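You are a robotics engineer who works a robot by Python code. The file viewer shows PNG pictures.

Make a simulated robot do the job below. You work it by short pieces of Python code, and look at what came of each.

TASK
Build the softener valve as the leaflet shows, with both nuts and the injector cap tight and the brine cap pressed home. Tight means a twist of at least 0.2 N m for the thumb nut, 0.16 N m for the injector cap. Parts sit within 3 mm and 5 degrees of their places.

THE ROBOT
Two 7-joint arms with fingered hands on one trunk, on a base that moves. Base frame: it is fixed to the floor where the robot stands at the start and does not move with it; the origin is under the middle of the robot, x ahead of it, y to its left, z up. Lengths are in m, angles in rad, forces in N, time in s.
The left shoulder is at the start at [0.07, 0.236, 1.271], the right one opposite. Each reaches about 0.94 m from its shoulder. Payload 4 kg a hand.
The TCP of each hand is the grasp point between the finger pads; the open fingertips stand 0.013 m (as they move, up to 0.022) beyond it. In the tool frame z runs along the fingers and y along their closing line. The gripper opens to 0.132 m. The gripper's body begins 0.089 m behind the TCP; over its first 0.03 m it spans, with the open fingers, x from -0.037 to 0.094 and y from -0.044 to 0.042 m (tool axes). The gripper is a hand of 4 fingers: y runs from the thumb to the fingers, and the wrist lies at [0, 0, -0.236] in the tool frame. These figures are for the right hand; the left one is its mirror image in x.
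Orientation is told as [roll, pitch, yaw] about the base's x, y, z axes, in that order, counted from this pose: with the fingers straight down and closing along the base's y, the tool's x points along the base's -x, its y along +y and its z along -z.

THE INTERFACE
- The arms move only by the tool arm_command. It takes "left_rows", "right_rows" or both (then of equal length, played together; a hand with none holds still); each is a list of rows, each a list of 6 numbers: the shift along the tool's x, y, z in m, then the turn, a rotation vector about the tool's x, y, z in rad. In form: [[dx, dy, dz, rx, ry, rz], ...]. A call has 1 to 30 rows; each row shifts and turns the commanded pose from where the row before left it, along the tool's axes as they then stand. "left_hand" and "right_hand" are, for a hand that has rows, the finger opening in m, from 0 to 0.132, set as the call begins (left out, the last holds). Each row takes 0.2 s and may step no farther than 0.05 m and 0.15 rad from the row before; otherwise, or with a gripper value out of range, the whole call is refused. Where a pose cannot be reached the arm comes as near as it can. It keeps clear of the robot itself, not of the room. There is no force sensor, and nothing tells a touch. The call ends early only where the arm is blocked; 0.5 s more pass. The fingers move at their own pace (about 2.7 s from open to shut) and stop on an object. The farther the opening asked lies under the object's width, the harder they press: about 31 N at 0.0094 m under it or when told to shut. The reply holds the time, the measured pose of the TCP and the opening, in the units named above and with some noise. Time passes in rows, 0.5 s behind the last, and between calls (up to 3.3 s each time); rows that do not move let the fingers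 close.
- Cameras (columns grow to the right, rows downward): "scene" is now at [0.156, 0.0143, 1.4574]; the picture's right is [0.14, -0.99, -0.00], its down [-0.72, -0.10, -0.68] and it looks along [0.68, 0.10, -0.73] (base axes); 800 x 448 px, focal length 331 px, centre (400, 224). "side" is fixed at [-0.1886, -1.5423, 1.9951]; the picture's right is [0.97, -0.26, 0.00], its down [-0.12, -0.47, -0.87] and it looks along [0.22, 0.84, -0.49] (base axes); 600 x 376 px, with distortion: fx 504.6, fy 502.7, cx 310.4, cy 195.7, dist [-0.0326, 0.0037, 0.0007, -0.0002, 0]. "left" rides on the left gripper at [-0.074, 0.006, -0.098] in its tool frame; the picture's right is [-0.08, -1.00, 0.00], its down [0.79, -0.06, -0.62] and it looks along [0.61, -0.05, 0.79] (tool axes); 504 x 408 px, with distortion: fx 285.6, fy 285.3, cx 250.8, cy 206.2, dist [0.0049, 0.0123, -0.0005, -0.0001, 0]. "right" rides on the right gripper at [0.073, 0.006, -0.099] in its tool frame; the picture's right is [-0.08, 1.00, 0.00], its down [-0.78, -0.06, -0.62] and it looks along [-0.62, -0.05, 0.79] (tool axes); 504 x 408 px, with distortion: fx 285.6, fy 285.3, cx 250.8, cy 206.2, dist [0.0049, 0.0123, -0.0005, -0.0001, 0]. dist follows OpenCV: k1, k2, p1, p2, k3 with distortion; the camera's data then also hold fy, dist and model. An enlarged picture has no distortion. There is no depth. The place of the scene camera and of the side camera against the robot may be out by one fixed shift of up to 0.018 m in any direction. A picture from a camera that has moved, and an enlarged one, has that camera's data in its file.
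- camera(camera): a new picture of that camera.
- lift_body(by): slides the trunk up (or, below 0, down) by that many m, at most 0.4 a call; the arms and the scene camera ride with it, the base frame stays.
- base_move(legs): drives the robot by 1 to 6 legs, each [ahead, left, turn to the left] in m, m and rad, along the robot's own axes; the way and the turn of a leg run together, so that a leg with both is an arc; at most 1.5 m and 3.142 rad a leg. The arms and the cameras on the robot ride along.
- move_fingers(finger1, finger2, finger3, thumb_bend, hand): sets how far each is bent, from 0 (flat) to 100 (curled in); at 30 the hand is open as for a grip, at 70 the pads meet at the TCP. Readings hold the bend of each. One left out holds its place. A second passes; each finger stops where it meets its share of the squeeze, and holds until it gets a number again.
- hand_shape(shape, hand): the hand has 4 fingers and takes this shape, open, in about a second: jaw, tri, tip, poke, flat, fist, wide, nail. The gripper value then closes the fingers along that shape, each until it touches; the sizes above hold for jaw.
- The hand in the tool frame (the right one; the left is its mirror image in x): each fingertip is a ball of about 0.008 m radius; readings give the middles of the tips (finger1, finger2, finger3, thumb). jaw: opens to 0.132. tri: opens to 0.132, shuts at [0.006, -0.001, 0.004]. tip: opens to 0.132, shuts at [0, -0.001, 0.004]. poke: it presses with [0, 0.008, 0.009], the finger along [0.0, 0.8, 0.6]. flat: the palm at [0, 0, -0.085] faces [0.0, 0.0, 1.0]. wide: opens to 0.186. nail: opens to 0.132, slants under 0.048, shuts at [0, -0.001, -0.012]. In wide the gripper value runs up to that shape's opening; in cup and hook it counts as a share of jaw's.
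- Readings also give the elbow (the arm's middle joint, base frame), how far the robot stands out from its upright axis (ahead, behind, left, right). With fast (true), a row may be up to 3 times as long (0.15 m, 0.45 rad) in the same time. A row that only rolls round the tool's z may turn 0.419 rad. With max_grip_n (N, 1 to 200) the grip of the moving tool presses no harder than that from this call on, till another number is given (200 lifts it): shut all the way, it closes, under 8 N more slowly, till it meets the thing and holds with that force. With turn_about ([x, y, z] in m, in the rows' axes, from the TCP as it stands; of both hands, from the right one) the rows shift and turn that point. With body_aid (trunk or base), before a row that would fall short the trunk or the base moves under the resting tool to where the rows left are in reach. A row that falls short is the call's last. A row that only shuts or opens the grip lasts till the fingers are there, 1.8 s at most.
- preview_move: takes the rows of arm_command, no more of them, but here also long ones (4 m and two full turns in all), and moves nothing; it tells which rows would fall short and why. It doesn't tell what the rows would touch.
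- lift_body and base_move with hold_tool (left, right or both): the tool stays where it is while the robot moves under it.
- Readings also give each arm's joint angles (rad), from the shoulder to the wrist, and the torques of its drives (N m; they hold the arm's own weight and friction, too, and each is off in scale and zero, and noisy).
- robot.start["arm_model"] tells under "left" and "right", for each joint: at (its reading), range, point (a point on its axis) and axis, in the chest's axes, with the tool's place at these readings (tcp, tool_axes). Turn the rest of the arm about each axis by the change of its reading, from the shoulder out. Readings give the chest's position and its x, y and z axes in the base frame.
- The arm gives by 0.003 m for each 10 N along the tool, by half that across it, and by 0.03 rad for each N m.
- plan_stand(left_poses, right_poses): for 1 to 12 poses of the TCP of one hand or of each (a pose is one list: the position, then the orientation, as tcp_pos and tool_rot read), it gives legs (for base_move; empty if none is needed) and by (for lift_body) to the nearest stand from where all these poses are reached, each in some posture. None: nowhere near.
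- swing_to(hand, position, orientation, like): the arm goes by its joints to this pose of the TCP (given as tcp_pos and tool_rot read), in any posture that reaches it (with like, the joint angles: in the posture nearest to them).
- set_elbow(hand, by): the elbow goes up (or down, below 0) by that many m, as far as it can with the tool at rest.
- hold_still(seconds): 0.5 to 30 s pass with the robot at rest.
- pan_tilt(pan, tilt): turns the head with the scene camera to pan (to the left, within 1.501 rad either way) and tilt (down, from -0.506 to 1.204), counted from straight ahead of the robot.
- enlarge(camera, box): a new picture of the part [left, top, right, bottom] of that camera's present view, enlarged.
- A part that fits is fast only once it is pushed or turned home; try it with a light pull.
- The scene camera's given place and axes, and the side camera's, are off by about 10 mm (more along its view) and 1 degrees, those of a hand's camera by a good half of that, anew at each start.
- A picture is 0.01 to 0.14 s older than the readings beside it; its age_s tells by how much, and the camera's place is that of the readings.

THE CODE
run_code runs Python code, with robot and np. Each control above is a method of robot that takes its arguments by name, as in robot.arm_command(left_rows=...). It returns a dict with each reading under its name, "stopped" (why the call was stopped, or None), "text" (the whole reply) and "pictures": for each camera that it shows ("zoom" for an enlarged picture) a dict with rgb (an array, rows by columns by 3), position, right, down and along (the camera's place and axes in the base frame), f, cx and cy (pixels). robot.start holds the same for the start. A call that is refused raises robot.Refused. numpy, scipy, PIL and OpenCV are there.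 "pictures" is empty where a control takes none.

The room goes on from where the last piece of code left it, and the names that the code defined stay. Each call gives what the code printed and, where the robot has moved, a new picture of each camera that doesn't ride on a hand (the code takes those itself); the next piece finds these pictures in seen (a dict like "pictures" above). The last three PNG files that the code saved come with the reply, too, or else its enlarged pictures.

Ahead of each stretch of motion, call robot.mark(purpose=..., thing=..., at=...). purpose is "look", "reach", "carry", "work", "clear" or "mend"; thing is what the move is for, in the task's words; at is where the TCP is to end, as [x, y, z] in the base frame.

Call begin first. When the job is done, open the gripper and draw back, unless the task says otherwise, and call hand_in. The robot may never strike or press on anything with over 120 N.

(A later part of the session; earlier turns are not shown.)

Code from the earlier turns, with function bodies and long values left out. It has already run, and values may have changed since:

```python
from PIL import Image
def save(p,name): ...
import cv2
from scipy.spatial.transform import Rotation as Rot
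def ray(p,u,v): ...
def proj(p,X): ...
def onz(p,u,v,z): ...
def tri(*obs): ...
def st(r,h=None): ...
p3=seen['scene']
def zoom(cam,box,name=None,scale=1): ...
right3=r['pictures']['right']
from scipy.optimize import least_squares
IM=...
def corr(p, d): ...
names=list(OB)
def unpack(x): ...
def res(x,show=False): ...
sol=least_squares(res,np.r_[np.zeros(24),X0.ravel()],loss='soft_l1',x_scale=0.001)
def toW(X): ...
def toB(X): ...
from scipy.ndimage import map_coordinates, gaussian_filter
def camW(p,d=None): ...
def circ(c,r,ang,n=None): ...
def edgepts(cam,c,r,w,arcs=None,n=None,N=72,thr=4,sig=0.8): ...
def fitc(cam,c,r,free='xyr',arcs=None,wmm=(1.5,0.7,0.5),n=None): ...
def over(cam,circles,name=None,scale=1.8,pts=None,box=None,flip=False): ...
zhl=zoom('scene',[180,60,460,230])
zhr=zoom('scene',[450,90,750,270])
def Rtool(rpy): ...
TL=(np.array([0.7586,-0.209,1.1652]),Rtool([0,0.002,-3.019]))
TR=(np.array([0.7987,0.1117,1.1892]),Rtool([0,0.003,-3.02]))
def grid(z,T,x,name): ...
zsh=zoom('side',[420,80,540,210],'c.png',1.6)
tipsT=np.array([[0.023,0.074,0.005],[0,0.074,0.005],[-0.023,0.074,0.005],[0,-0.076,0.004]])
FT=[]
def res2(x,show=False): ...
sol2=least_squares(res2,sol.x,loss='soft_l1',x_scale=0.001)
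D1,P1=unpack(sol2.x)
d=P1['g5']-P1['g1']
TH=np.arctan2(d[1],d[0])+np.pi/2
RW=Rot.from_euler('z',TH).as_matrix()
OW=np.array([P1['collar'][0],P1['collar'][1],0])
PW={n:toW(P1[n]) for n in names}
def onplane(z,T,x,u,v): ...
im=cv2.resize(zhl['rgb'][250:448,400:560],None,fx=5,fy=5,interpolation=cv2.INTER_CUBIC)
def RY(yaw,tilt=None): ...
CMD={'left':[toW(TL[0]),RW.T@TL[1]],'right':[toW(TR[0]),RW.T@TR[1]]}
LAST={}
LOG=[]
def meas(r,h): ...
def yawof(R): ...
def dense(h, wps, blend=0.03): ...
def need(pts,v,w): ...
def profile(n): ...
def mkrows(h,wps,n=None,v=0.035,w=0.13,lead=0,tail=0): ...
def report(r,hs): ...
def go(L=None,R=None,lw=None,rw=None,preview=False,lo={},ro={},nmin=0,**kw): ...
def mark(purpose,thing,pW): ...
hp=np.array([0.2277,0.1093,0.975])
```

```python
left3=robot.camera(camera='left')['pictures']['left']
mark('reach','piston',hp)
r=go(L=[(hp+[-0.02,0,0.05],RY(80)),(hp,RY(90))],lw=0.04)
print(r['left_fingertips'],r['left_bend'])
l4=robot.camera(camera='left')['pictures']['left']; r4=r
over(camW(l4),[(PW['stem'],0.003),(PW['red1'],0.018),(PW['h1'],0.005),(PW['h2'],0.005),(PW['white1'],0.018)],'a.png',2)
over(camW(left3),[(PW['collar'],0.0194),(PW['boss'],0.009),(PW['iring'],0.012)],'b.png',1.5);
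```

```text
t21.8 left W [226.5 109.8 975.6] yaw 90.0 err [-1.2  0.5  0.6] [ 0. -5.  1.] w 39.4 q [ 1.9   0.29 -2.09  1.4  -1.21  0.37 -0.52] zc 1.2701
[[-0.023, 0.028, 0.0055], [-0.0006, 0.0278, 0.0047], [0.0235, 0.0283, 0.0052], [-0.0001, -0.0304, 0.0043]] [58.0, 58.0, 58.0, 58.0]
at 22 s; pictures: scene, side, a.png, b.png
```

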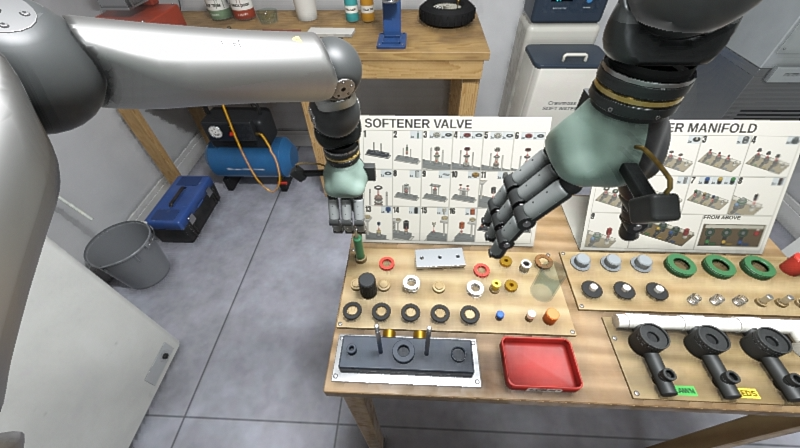

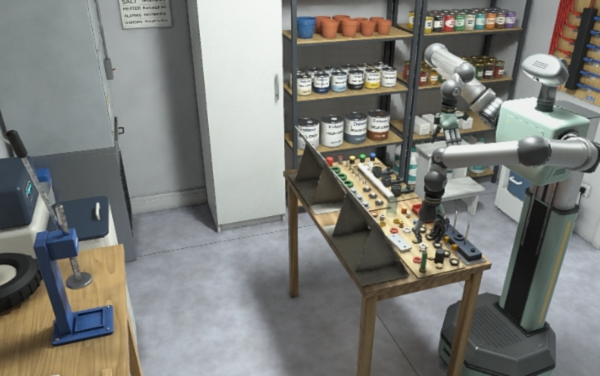

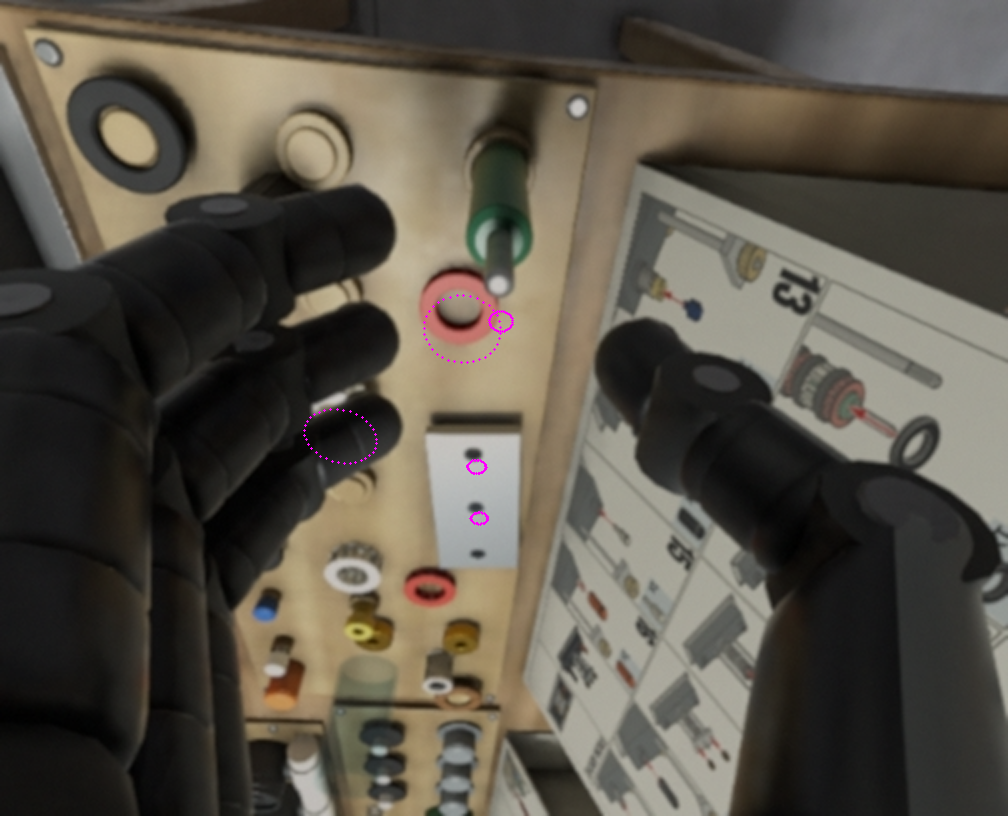

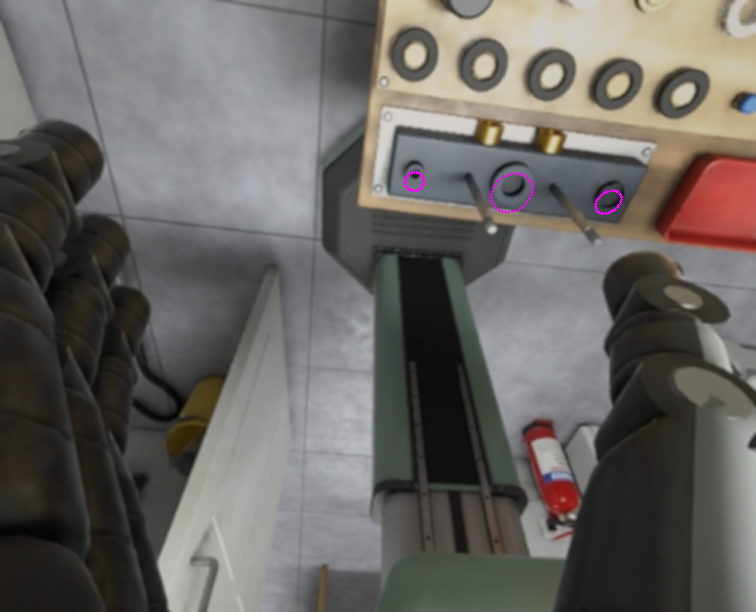

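```python
def ballfit(cam,c,toward,r=0.0082,wmm=(2.5,1.0,0.6),half=80):
    # silhouette of a fingertip; 'toward' = direction of the free end
    if '_sm' not in cam: cam['_sm']=gaussian_filter(cam['rgb'].astype(float),(0.8,0.8,0))
    im=cam['_sm']; c=np.array(c,float)
    for wm in wmm:
        n=c-cam['position']; D=np.linalg.norm(n); n/=D
        e1=toward-n*(toward@n); e1/=np.linalg.norm(e1); e2=np.cross(n,e1)
        a=np.radians(np.linspace(-half,half,25)); dirs=np.cos(a)[:,None]*e1+np.sin(a)[:,None]*e2
        s=np.linspace(-wm,wm,41)/1000; offs=[];keep=[]
        for i,dv in enumerate(dirs):
            q=proj(cam,c+(r+s)[:,None]*dv)-0.5
            if q.min()<1 or q[:,0].max()>im.shape[1]-2 or q[:,1].max()>im.shape[0]-2: continue
            pr=np.stack([map_coordinates(im[...,k],[q[:,1],q[:,0]],order=1) for k in range(3)],1).mean(1)
            g=gaussian_filter(np.gradient(pr),2); j=np.argmax(g)
            if 1<j<39 and pr[-1]-pr[0]>12: offs.append(s[j]); keep.append(i)
        if len(keep)<10: return None,None
        A=np.c_[np.cos(a[keep]),np.sin(a[keep])]; o=np.array(offs)
        so=least_squares(lambda x:(A@x-o)*1000,[0,0],loss='cauchy',f_scale=0.15)
        c=c+so.x[0]*e1+so.x[1]*e2
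    return c,float(np.median(np.abs(so.fun)))
def pnp_pts(cam,obs,sig_t=0.01,sig_r=0.02):
    def f(d):
        c=corr(cam,d); return np.r_[np.concatenate([(proj(c,X)[0]-uv)/s for X,uv,s in obs]),d[:3]/sig_t,d[3:]/sig_r]
    s=least_squares(f,np.zeros(6),loss='soft_l1',x_scale=1e-3); return s.x,s.fun[:-6]
pk4=dict(sA=(48,52),sB=(577,106),g1=(128,136),e1=(311,147),stem=(498,286),red1=(459,311),h1=(473,454),h2=(475,507),h3=(478,554),red2=(430,589),white2=(353,574),blue=(265,609),screen=(438,685),nut2=(461,637),yellow=(359,632),wvalve=(277,664))
pk3=dict(g1=(414,55),g2=(483,66),g3=(551,76),g4=(618,85),g5=(683,94),sA=(383,82),collar=(512,186),boss=(414,173),iring=(609,197),studL=(491,229),studR=(597,240),b2=(388,116),b1=(378,188),b3=(646,152))
d4,e=pnp_pts(camW(l4),[(PW[n],np.array(q)/2,0.7) for n,q in pk4.items()]); print(d4,np.abs(e).mean())
d3,e=pnp_pts(camW(left3),[(PW[n],np.array(q)/1.5,0.7) for n,q in pk3.items()]); print(d3,np.abs(e).mean())
# camera place in the tool frame as given
for p_,T in ((l4,meas(r4,'left')),(left3,(toW(TL[0]),RW.T@TL[1])),(right3,(toW(TR[0]),RW.T@TR[1]))):
    c=camW(p_); print((T[1].T@(c['position']-T[0])*1000).round(1),T[1].T@c['along'],T[1].T@c['right'])
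c=camW(l4,d4); T=meas(r4,'left'); cs=[]
for t in r4['left_fingertips']:
    X=T[0]+T[1]@np.array(t); b,e=ballfit(c,X,T[1][:,2]+T[1][:,1]*(-np.sign(t[1]))*0.6,wmm=(4,2,1,0.6)); print(t,None if b is None else (T[1].T@(b-X)*1000).round(1),e)
    cs.append((X,0.0082,(c['position']-X)))
over(c,cs+[(PW['stem'],0.003),(PW['piston'],0.0098),(PW['red1'],0.018),(PW['h1'],0.005),(PW['h2'],0.005),(PW['white2'],0.018),(PW['e1'],0.0093),(PW['g1']+[0,0,.001],0.02)],'a.png',2);
z=zoom('scene',[310,170,410,270]); cs4=camW(z,D1['S3']); over(cs4,[(T[0]+T[1]@np.array(t),0.0082,cs4['position']-T[0]) for t in r4['left_fingertips']]+[(PW['stem'],0.003),(PW['piston'],0.0098)],'b.png',1.3);
```

```text
[ 0.0016  0.0071  0.007  -0.0039 -0.0011 -0.0059] 0.9497711801654419
[ 0.0013  0.0089  0.0075  0.0071  0.0015 -0.0076] 0.44474763534900935
[-72.8   4.8 -97.3] [ 0.614  -0.0473  0.7879] [-0.0774 -0.997   0.0004]
[-74.1   5.6 -97.7] [ 0.6158 -0.0474  0.7865] [-0.0767 -0.9971  0.    ]
[ 74.6   4.6 -98.6] [-0.6155 -0.0456  0.7868] [-0.075   0.9972 -0.0009]
[-0.023, 0.028, 0.0055] [ 0.4 -0.8  0. ] 0.09177077721956431
[-0.0006, 0.0278, 0.0047] [ 0.7 -0.7 -0.3] 0.1139144845565909
[0.0235, 0.0283, 0.0052] [ 0.2 -1.   0.1] 0.0820494544650198
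[-0.0001, -0.0304, 0.0043] [0.  0.2 0. ] 0.09757311569360619
at 22 s; pictures: a.png, b.png
```

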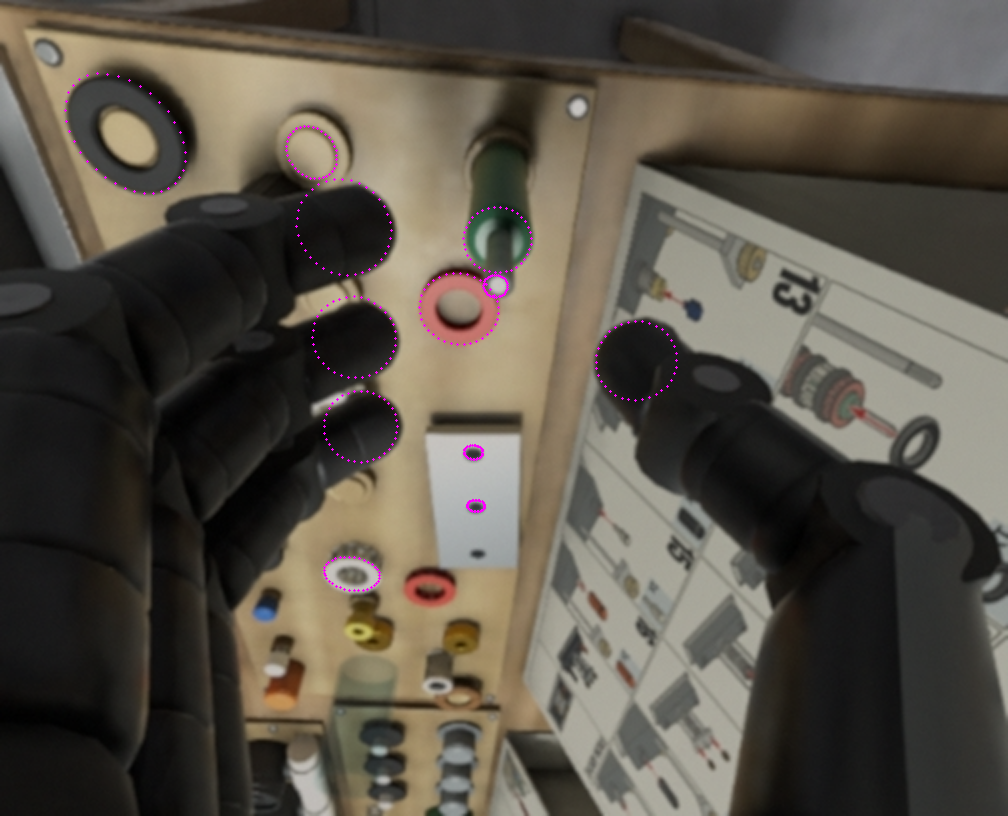

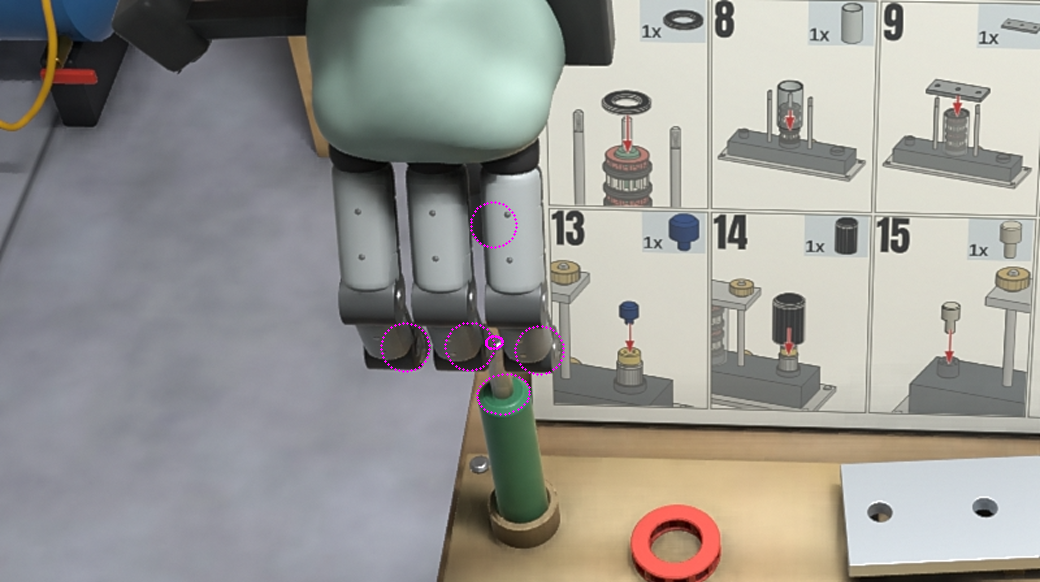

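```python
HE={'left':d4.copy(),'right':D1['R3'].copy()}
def inT(cam,T,x,u,v):
    o,dd=ray(cam,u,v); o=T[1].T@(o-T[0]); dd=T[1].T@dd
    return (1000*(o+dd*(x-o[0])/dd[0])).round(1)
print('DIP',inT(c,T,-0.033,225/2,207/2),'PIP',inT(c,T,-0.034,15/2,300/2),'thumb DIP',inT(c,T,-0.010,717/2,377/2),'PIP',inT(c,T,-0.011,905/2,500/2))
def grip(h,w,n=1,**kw):
    r=robot.arm_command(**{h+'_rows':[[0.]*6]*n,h+'_hand':w},**kw)
    LOG.append((dict((k,[CMD[k][0].copy(),CMD[k][1].copy()]) for k in CMD),{k:v for k,v in r.items() if k!='pictures'}))
    report(r,[h]); print('  tips',(np.array(r[h+'_fingertips'])*1000).round(1).tolist(),r[h+'_bend']); return r
gp=np.array([0.227,0.109,0.902])
mark('reach','piston',gp)
r=go(L=[(gp,RY(90))],lw=0.034,lo=dict(v=0.02))
r=grip('left',0.0135)
l5=robot.camera(camera='left')['pictures']['left']; r5=r
over(camW(l5,HE['left']),[(PW['stem'],0.003),(PW['piston'],0.0098),(PW['red1'],0.018),(PW['h1'],0.005),(PW['h2'],0.005)],'a.png',1.6);
```

```text
DIP [-33.   39.1 -15.7] PIP [-34.   46.4 -47. ] thumb DIP [-10.  -38.9 -14.7] PIP [-11.  -55.6 -43. ]
t23.6 left W [225.7 110.3 901.9] yaw 89.9 err [-1.3  1.3 -0.1] [ 3. -1. -1.] w 33.9 q [ 1.77  0.27 -2.12  1.35 -1.13  0.29 -0.52] zc 1.2701
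t25.1 left W [225.8 110.2 903.4] yaw 89.9 err [-1.2  1.2  1.4] [ 1.  1. -1.] w 14.1 q [ 1.77  0.27 -2.12  1.35 -1.13  0.29 -0.52] zc 1.2701
  tips [[-22.9, 6.1, 0.4], [-0.3, 22.1, 6.4], [22.8, 6.7, 1.0], [0.0, -10.6, 1.0]] [72.0, 61.0, 72.0, 67.0]
at 25 s; pictures: scene, side, a.png
```

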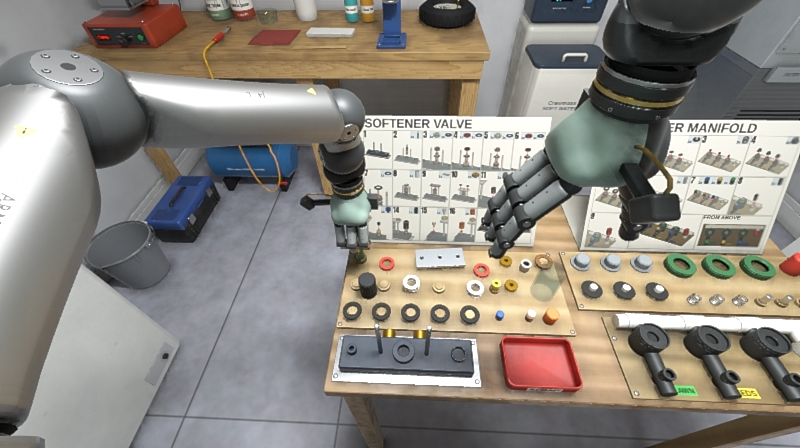

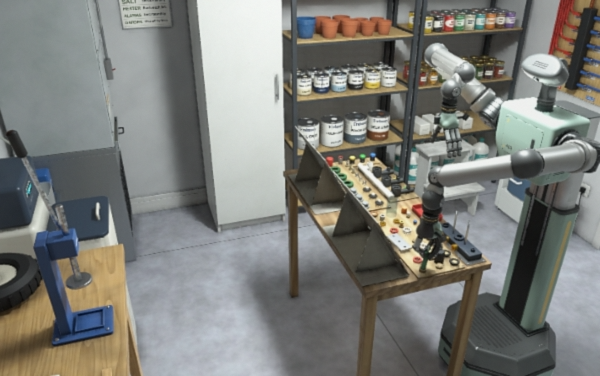

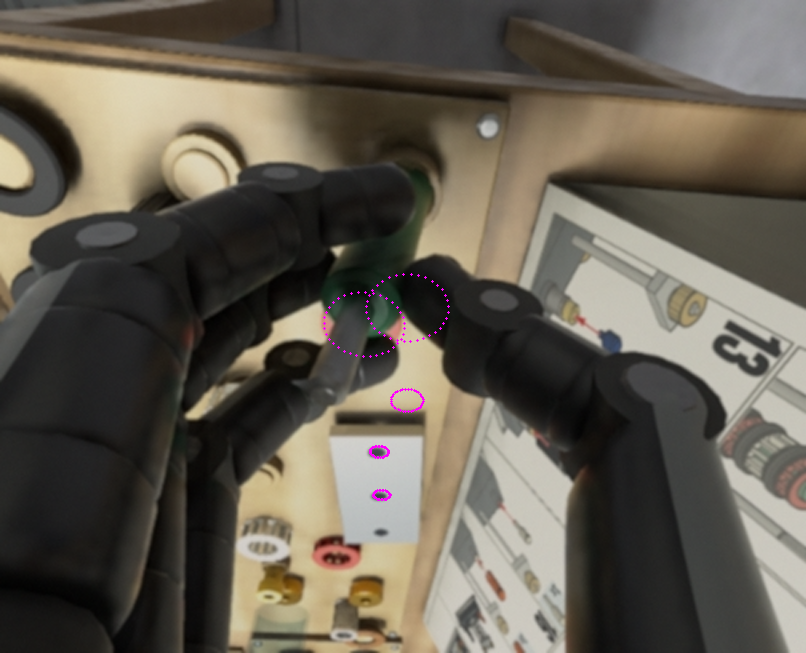

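```python
mark('reach','seal',[0.09,-0.132,0.90])
r=robot.hand_shape(shape='tip',hand='right'); print(r['right_fingertips'],r['right_bend'],r['right_grip_width'],r['left_fingertips'],r['left_bend'],r['left_grip_width'])
zz=zoom('side',[395,210,460,290]); cz=camW(zz,D1['side']); over(cz,[(PW['stem'],0.003),(PW['piston'],0.0098)],'a.png',1.6,pts=[[0.2273,0.1092,z_] for z_ in (0.83,0.85,0.87,0.89)]);
zhr2=zoom('scene',[430,90,750,280]); grid(zhr2,TR,0.0,'b.png')
z=zoom('scene',[320,200,400,275]); over(camW(z,D1['S3']),[(PW['piston'],0.0098)],'c.png',1.2);
```

```text
[[0.0226, 0.0995, -0.0102], [0.0, 0.0741, 0.0051], [-0.0238, 0.1005, -0.0095], [-0.0004, -0.0764, 0.0041]] [4.0, 30.0, 4.0, 25.0] 0.1319 [[-0.0232, 0.0095, 0.0043], [0.0003, 0.0194, 0.0063], [0.0225, 0.0088, 0.0043], [0.0002, -0.0133, 0.0031]] [70.0, 63.0, 70.0, 67.0] 0.0112
at 26 s; pictures: scene, side, a.png, b.png, c.png
```

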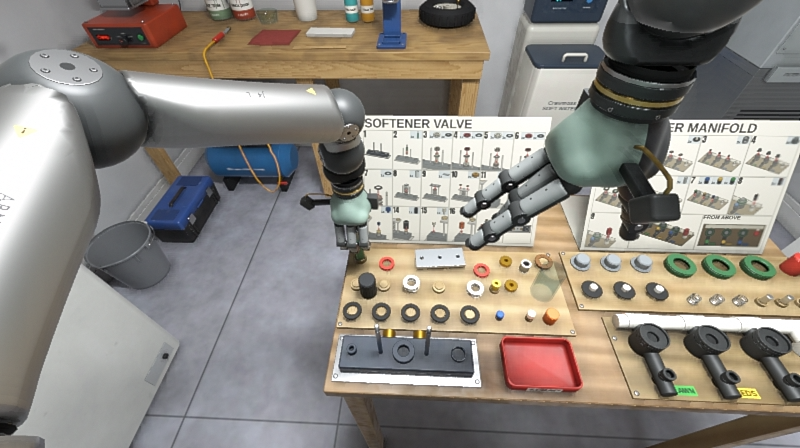

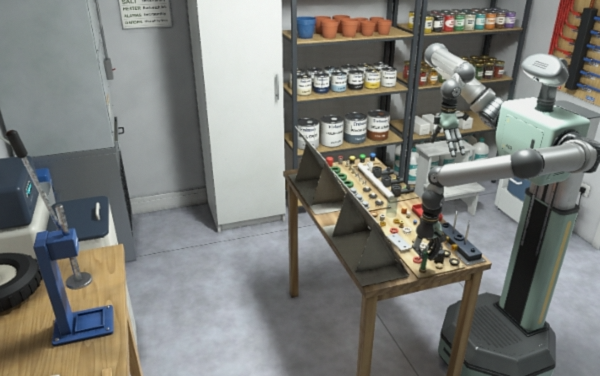

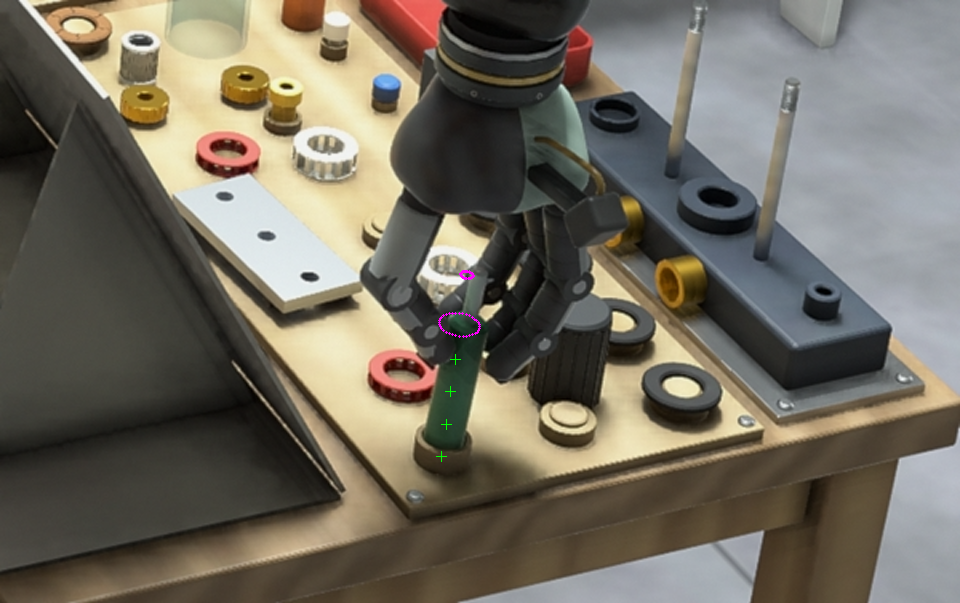

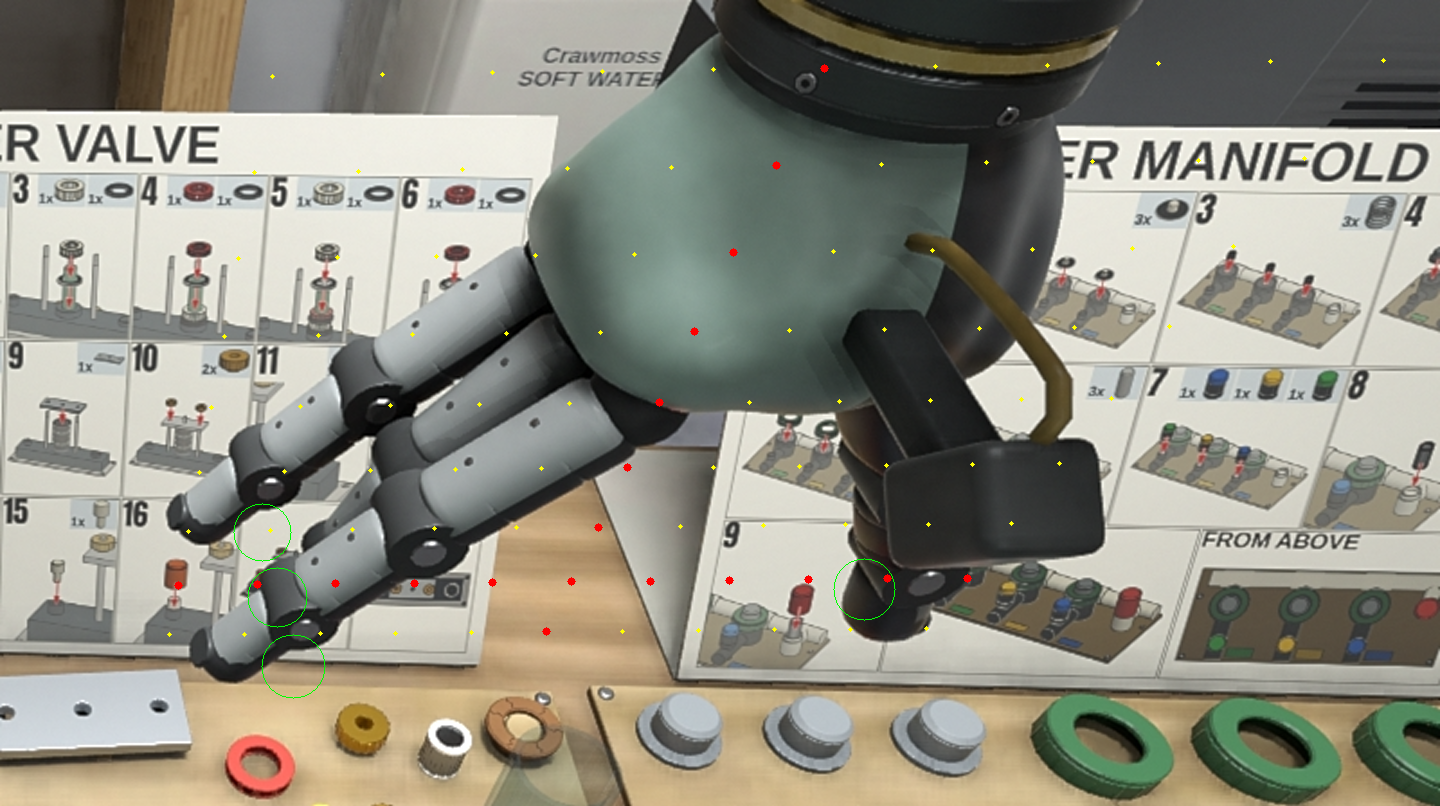

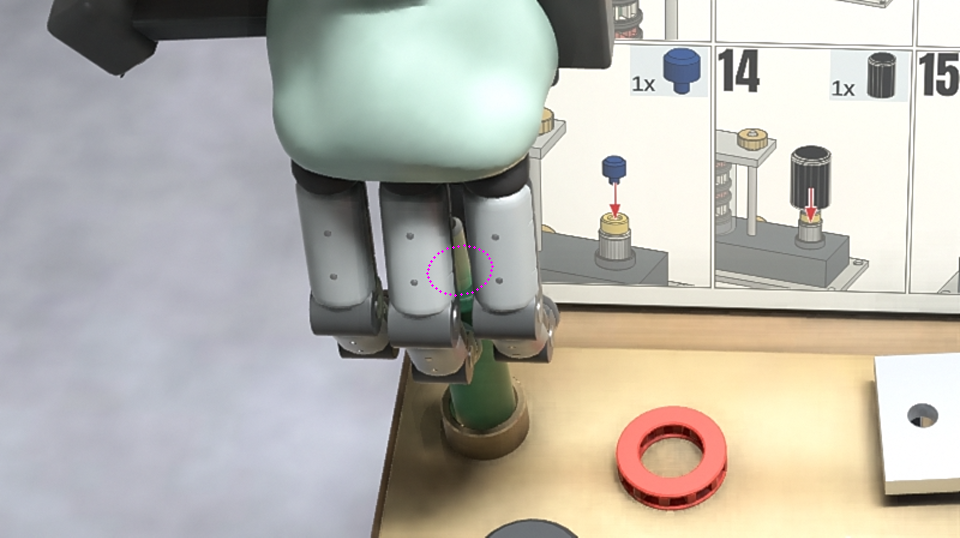

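```python
ZB=0.8294; ZBODY=0.8573
OBST={n:(PW[n][0],PW[n][1],r_,PW[n][2]+dz) for n,r_,dz in [('g1',.02,.002),('g2',.02,.002),('g3',.02,.002),('g4',.02,.002),('g5',.02,.002),('e1',.0142,0),('e2',.0142,0),('e3',.0142,0),('red1',.018,0),('red2',.018,0),('white1',.018,0),('white2',.018,0),('bcap',.018,0),('nut1',.0132,0),('nut2',.0132,0),('yellow',.0085,0),('screen',.0112,0),('blue',.0078,0),('wvalve',.0078,0),('ocap',.0125,0),('brown',.02,.002),('tubet',.0243,0),('studL',.004,0),('studR',.004,0),('collar',.0195,0),('boss',.009,0),('iring',.0138,0)]}
OBST.update(cup=(.2273,.1092,.0142,.843),ycup=(.1557,-.192,.0115,.836),bcup=(.09,-.192,.0075,.836),wcup=(.09,-.2524,.008,.838))
for g in ('g1','g2','g3','g4','g5','white1'): OBST['peg_'+g]=(PW[g][0],PW[g][1],.0142,.8405)
BOX=dict(body=(0,-.002,.029,.119,ZBODY,0),plate=(.2291,-.0755,.025,.056,.8452,np.arctan2(.007,.0835)),port1=(.038,.0285,.012,.0125,.855,0),port2=(.038,-.0285,.012,.0125,.855,0),tray=(-.005,-.252,.05,.068,.848,0))
def handpts(h,shape,w):
    y=w/2+0.008; P=[]
    def chain(x,y,s):
        f=lambda a:np.interp(y,[.008,.028,.074],a)/1000
        J=np.array([[x,s*.028,-.085],[x,s*f([42,50,59]),f([-44,-45,-50])],[x,s*f([24,39.5,70.5]),f([-14,-15.5,-18])],[x,s*y,.005]]); return J
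    ch=[chain(0,y,1),chain(0,y+.002,-1)]
    for x in (-.023,.023):
        ch.append(chain(x,y,1) if shape=='jaw' else np.array([[x,.028,-.085],[x,.063,-.052],[x,.085,-.027],[x,.1,-.01]]))
    rad=[.012,.012,.0105,.0083]
    for J in ch:
        for i in range(3):
            for t in np.linspace(0,1,5): P.append(np.r_[J[i]*(1-t)+J[i+1]*t,rad[i]*(1-t)+rad[i+1]*t])
    sx=1 if h=='right' else -1
    for x in (-.025,0,.025):
        for yy in (-.028,0,.028): P.append([x,yy,-.1,.015])
    for x in (.045,.06,.08): P.append([sx*x,.006,-.104,.016])
    return np.array(P)
def clearance(h,shape,w,p,R,skip=()):
    H=handpts(h,shape,w); X=H[:,:3]@R.T+p; r_=H[:,3]; out=[]
    for n,(x,y,rr,zt) in OBST.items():
        if n in skip: continue
        a=np.hypot(X[:,0]-x,X[:,1]-y)-rr; b=X[:,2]-zt
        d=np.where((a<0)&(b<0),np.maximum(a,b),np.hypot(np.maximum(a,0),np.maximum(b,0)))-r_; out.append((d.min(),n))
    for n,(x,y,hx,hy,zt,an) in BOX.items():
        if n in skip: continue
        dx,dy=X[:,0]-x,X[:,1]-y; u=np.abs(dx*np.cos(an)+dy*np.sin(an))-hx; v=np.abs(-dx*np.sin(an)+dy*np.cos(an))-hy; b=X[:,2]-zt
        d=np.sqrt(np.maximum(u,0)**2+np.maximum(v,0)**2+np.maximum(b,0)**2)-r_; out.append((d.min(),n))
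    out.append((((0.277-X[:,0])*0.86+(X[:,2]-0.826)*0.51-r_).min(),'leaflet'))
    return min(out)
def scan(h,n,zb,w,skip,shapes=('tip',),xy=None,step=15):
    c=PW[n][:2] if xy is None else xy
    for sh in shapes:
        print(n,h,sh,' '.join('%d:%.0f'%(y,min(20,1000*clearance(h,sh,w,np.r_[c,zb+.005],RY(y),skip)[0])) for y in range(-90,270,step)))
lf=[onz(corr(p3,D1['S3']),u,v,0.826) for u,v in ((363,241),(480,244))]; print('leaflet foot',[toW(a) for a in lf], toW([0.4158,-0.2116,1.065]))
gone=[]
for h,n,zb,w in [('right','g5',.8405,.05),('left','white1',.846,.046),('right','g4',.8405,.05),('left','red1',.838,.044),('right','g3',.8405,.05),('right','white2',.839,.046),('left','g2',.8405,.05),('right','red2',.838,.044),('left','g1',.8405,.05),('right','tubet',.897,.06),('right','nut1',.839,.036),('right','nut2',.839,.036),('right','screen',.849,.032),('right','yellow',.852,.027),('right','blue',.843,.025),('left','bcap',.868,.046),('right','wvalve',.849,.025),('right','ocap',.848,.035)]:
    gone+=[n,'peg_'+n]+dict(yellow=['ycup'],blue=['bcup'],wvalve=['wcup'],nut1=['plate']).get(n,[])
    scan(h,n,zb,w,gone)
```

```text
leaflet foot [array([0.2876, 0.1126, 0.826 ]), array([ 0.2864, -0.1775,  0.826 ])] [0.4191 0.1172 1.065 ]
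g5 right tip -90:4 -75:10 -60:7 -45:9 -30:6 -15:-1 0:-3 15:-8 30:-8 45:-8 60:-14 75:-8 90:-11 105:0 120:-1 135:-1 150:-1 165:-2 180:-5 195:-2 210:-4 225:4 240:-5 255:2
white1 left tip -90:4 -75:6 -60:12 -45:17 -30:8 -15:-13 0:-20 15:-14 30:-18 45:3 60:1 75:2 90:0 105:-1 120:1 135:10 150:10 165:8 180:6 195:8 210:8 225:8 240:7 255:4
g4 right tip -90:7 -75:7 -60:8 -45:15 -30:6 -15:-5 0:-3 15:-8 30:-8 45:-11 60:-13 75:-8 90:-13 105:-8 120:-13 135:-6 150:5 165:-2 180:-5 195:-2 210:4 225:0 240:0 255:7
red1 left tip -90:-27 -75:-29 -60:-25 -45:-16 -30:-1 -15:6 0:7 15:11 30:-4 45:-19 60:-13 75:-18 90:-16 105:2 120:12 135:12 150:8 165:-0 180:-0 195:-0 210:-1 225:-16 240:-25 255:-29
g3 right tip -90:-5 -75:-9 -60:-6 -45:-20 -30:-5 -15:-24 0:-3 15:-1 30:-8 45:-9 60:-13 75:-16 90:-15 105:-14 120:-9 135:-8 150:-8 165:-2 180:-5 195:-2 210:5 225:0 240:-3 255:6
white2 right tip -90:1 -75:1 -60:1 -45:1 -30:1 -15:-4 0:-12 15:-11 30:-0 45:1 60:-4 75:-4 90:0 105:8 120:3 135:2 150:5 165:-4 180:-11 195:-10 210:-0 225:2 240:-2 255:-3
g2 left tip -90:-3 -75:-10 -60:-17 -45:-12 -30:-6 -15:-1 0:-3 15:-1 30:-4 45:-10 60:-8 75:-15 90:-8 105:-22 120:-17 135:-22 150:-8 165:-8 180:-10 195:-2 210:5 225:14 240:13 255:8
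red2 right tip -90:-16 -75:-18 -60:-14 -45:-5 -30:-2 -15:-5 0:-2 15:1 30:4 45:4 60:18 75:12 90:-1 105:-5 120:-7 135:-0 150:-3 165:-6 180:-5 195:-10 210:0 225:-5 240:-14 255:-18
g1 left tip -90:-4 -75:6 -60:13 -45:20 -30:20 -15:20 0:20 15:12 30:-0 45:-12 60:-17 75:-12 90:-11 105:-8 120:-9 135:-8 150:-8 165:-8 180:9 195:6 210:-4 225:-12 240:-17 255:-12
tubet right tip -90:20 -75:20 -60:20 -45:20 -30:20 -15:20 0:20 15:20 30:20 45:20 60:20 75:20 90:20 105:20 120:20 135:20 150:20 165:20 180:20 195:20 210:20 225:20 240:20 255:20
nut1 right tip -90:10 -75:12 -60:17 -45:11 -30:4 -15:-3 0:-12 15:-13 30:-6 45:2 60:3 75:7 90:5 105:1 120:-11 135:-4 150:-10 165:-3 180:-12 195:-14 210:-6 225:2 240:3 255:11
nut2 right tip -90:-36 -75:-39 -60:-35 -45:-25 -30:-11 -15:-11 0:-5 15:5 30:14 45:2 60:6 75:1 90:7 105:14 120:5 135:-4 150:-10 165:-10 180:-5 195:3 210:-11 225:-25 240:-35 255:-39
screen right tip -90:-18 -75:-20 -60:-16 -45:-6 -30:8 -15:5 0:1 15:-1 30:-1 45:1 60:7 75:8 90:3 105:10 120:5 135:17 150:11 165:6 180:2 195:-0 210:0 225:-6 240:-16 255:-20
yellow right tip -90:20 -75:20 -60:20 -45:20 -30:20 -15:19 0:20 15:19 30:20 45:20 60:20 75:12 90:14 105:12 120:6 135:3 150:7 165:5 180:20 195:20 210:20 225:20 240:20 255:20
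blue right tip -90:7 -75:7 -60:10 -45:15 -30:18 -15:12 0:9 15:5 30:-8 45:-2 60:-7 75:2 90:2 105:2 120:2 135:2 150:2 165:-7 180:1 195:-7 210:9 225:19 240:12 255:7
bcap left tip -90:20 -75:20 -60:19 -45:19 -30:19 -15:19 0:19 15:19 30:19 45:19 60:20 75:19 90:20 105:19 120:19 135:19 150:19 165:19 180:19 195:19 210:19 225:19 240:20 255:20
wvalve right tip -90:10 -75:11 -60:13 -45:6 -30:-1 -15:-7 0:-7 15:-6 30:-0 45:7 60:8 75:8 90:8 105:8 120:8 135:6 150:-1 165:-6 180:-7 195:-5 210:0 225:7 240:13 255:11
ocap right tip -90:5 -75:6 -60:9 -45:13 -30:20 -15:20 0:17 15:7 30:7 45:7 60:7 75:7 90:7 105:7 120:7 135:14 150:20 165:20 180:20 195:20 210:20 225:13 240:9 255:6
at 26 s; pictures: none, as the robot has not moved
```

```python
for zb in (0.873,0.885,0.90,0.92): scan('right','collar',zb,0.05,['collar'])
gone=['g5','peg_g5','white1','red1','g4','peg_g4']
scan('right','g4',.8405,.05,gone);scan('right','g3',.8405,.05,gone+['g3','peg_g3']);scan('left','g2',.8405,.05,gone+['g3','g2','peg_g2']); scan('left','g1',.8405,.05,gone+['g3','g2','g1','peg_g1'])
mark('carry','piston',[0,0,0.955])
r=go(L=[([0.226,0.109,0.935],RY(90),0.01),([0.21,0.10,0.988],RY(90)),([0.003,-0.001,0.99],RY(90),0.02),([0.003,-0.001,0.956],RY(90))],lo=dict(v=0.03))
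print(r['left_fingertips'])
l6=robot.camera(camera='left')['pictures']['left']; r6=r
over(camW(l6,HE['left']),[(PW['collar'],0.0194),(PW['collar'],0.0113),(PW['studL'],0.003),(PW['studR'],0.003)],'a.png',1.6);
s6=camW(zoom('scene',[360,285,450,380]),D1['S3']); over(s6,[(PW['collar'],0.0194),(PW['collar'],0.0113),(PW['studL'],0.003)],'b.png',1.4);
d6=camW(zoom('side',[435,205,490,262]),D1['side']); over(d6,[(PW['collar'],0.0194),(PW['collar'],0.0113),(PW['studL'],0.003)],'c.png',1.6);
```

```text
collar right tip -90:-0 -75:-0 -60:-1 -45:-9 -30:-14 -15:-5 0:-14 15:-5 30:-14 45:-9 60:-1 75:4 90:0 105:0 120:-1 135:-9 150:-14 165:-5 180:-14 195:-5 210:-14 225:-9 240:-1 255:4
collar right tip -90:12 -75:10 -60:2 -45:-6 -30:-12 -15:-5 0:-14 15:-5 30:-12 45:-6 60:2 75:10 90:12 105:10 120:2 135:-6 150:-11 165:-5 180:-14 195:-5 210:-11 225:-6 240:2 255:10
collar right tip -90:20 -75:19 -60:11 -45:3 -30:-3 -15:-4 0:-14 15:-4 30:-3 45:3 60:11 75:19 90:20 105:19 120:11 135:3 150:-3 165:-4 180:-14 195:-4 210:-3 225:3 240:11 255:19
collar right tip -90:20 -75:20 -60:20 -45:17 -30:7 -15:-3 0:-14 15:-3 30:7 45:17 60:20 75:20 90:20 105:20 120:20 135:17 150:7 165:-3 180:-14 195:-4 210:7 225:17 240:20 255:20
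g4 right tip -90:7 -75:7 -60:7 -45:9 -30:6 -15:-5 0:-3 15:-8 30:-8 45:-11 60:-13 75:-8 90:-13 105:-8 120:-13 135:-6 150:5 165:-2 180:-5 195:-2 210:4 225:0 240:0 255:7
g3 right tip -90:-5 -75:-9 -60:-6 -45:-20 -30:-5 -15:-24 0:-3 15:-1 30:-8 45:-9 60:-13 75:-16 90:-15 105:-14 120:-9 135:-8 150:-8 165:-2 180:-5 195:-2 210:5 225:0 240:-3 255:6
g2 left tip -90:-3 -75:-10 -60:-17 -45:-12 -30:-6 -15:-1 0:-3 15:-1 30:-4 45:-10 60:-8 75:-15 90:-8 105:-22 120:-17 135:-22 150:-8 165:-8 180:-10 195:-2 210:5 225:9 240:7 255:8
g1 left tip -90:-4 -75:6 -60:13 -45:20 -30:11 -15:4 0:1 15:4 30:-0 45:-12 60:-17 75:-12 90:-11 105:-8 120:-9 135:-8 150:-8 165:-8 180:3 195:6 210:-4 225:-12 240:-17 255:-12
t29.4 left W [  1.6  -1.3 954.9] yaw 89.9 err [-1.4 -0.3 -1.1] [ 3. -1. -1.] w 11.8 q [ 1.91  0.21 -1.92  2.13 -1.17  0.14  0.28] zc 1.2714
[[-0.0231, 0.0133, 0.0052], [-0.0007, 0.0167, 0.0061], [0.023, 0.0129, 0.0051], [-0.0003, -0.0174, 0.0034]]
at 29 s; pictures: scene, side, a.png, b.png, c.png
```

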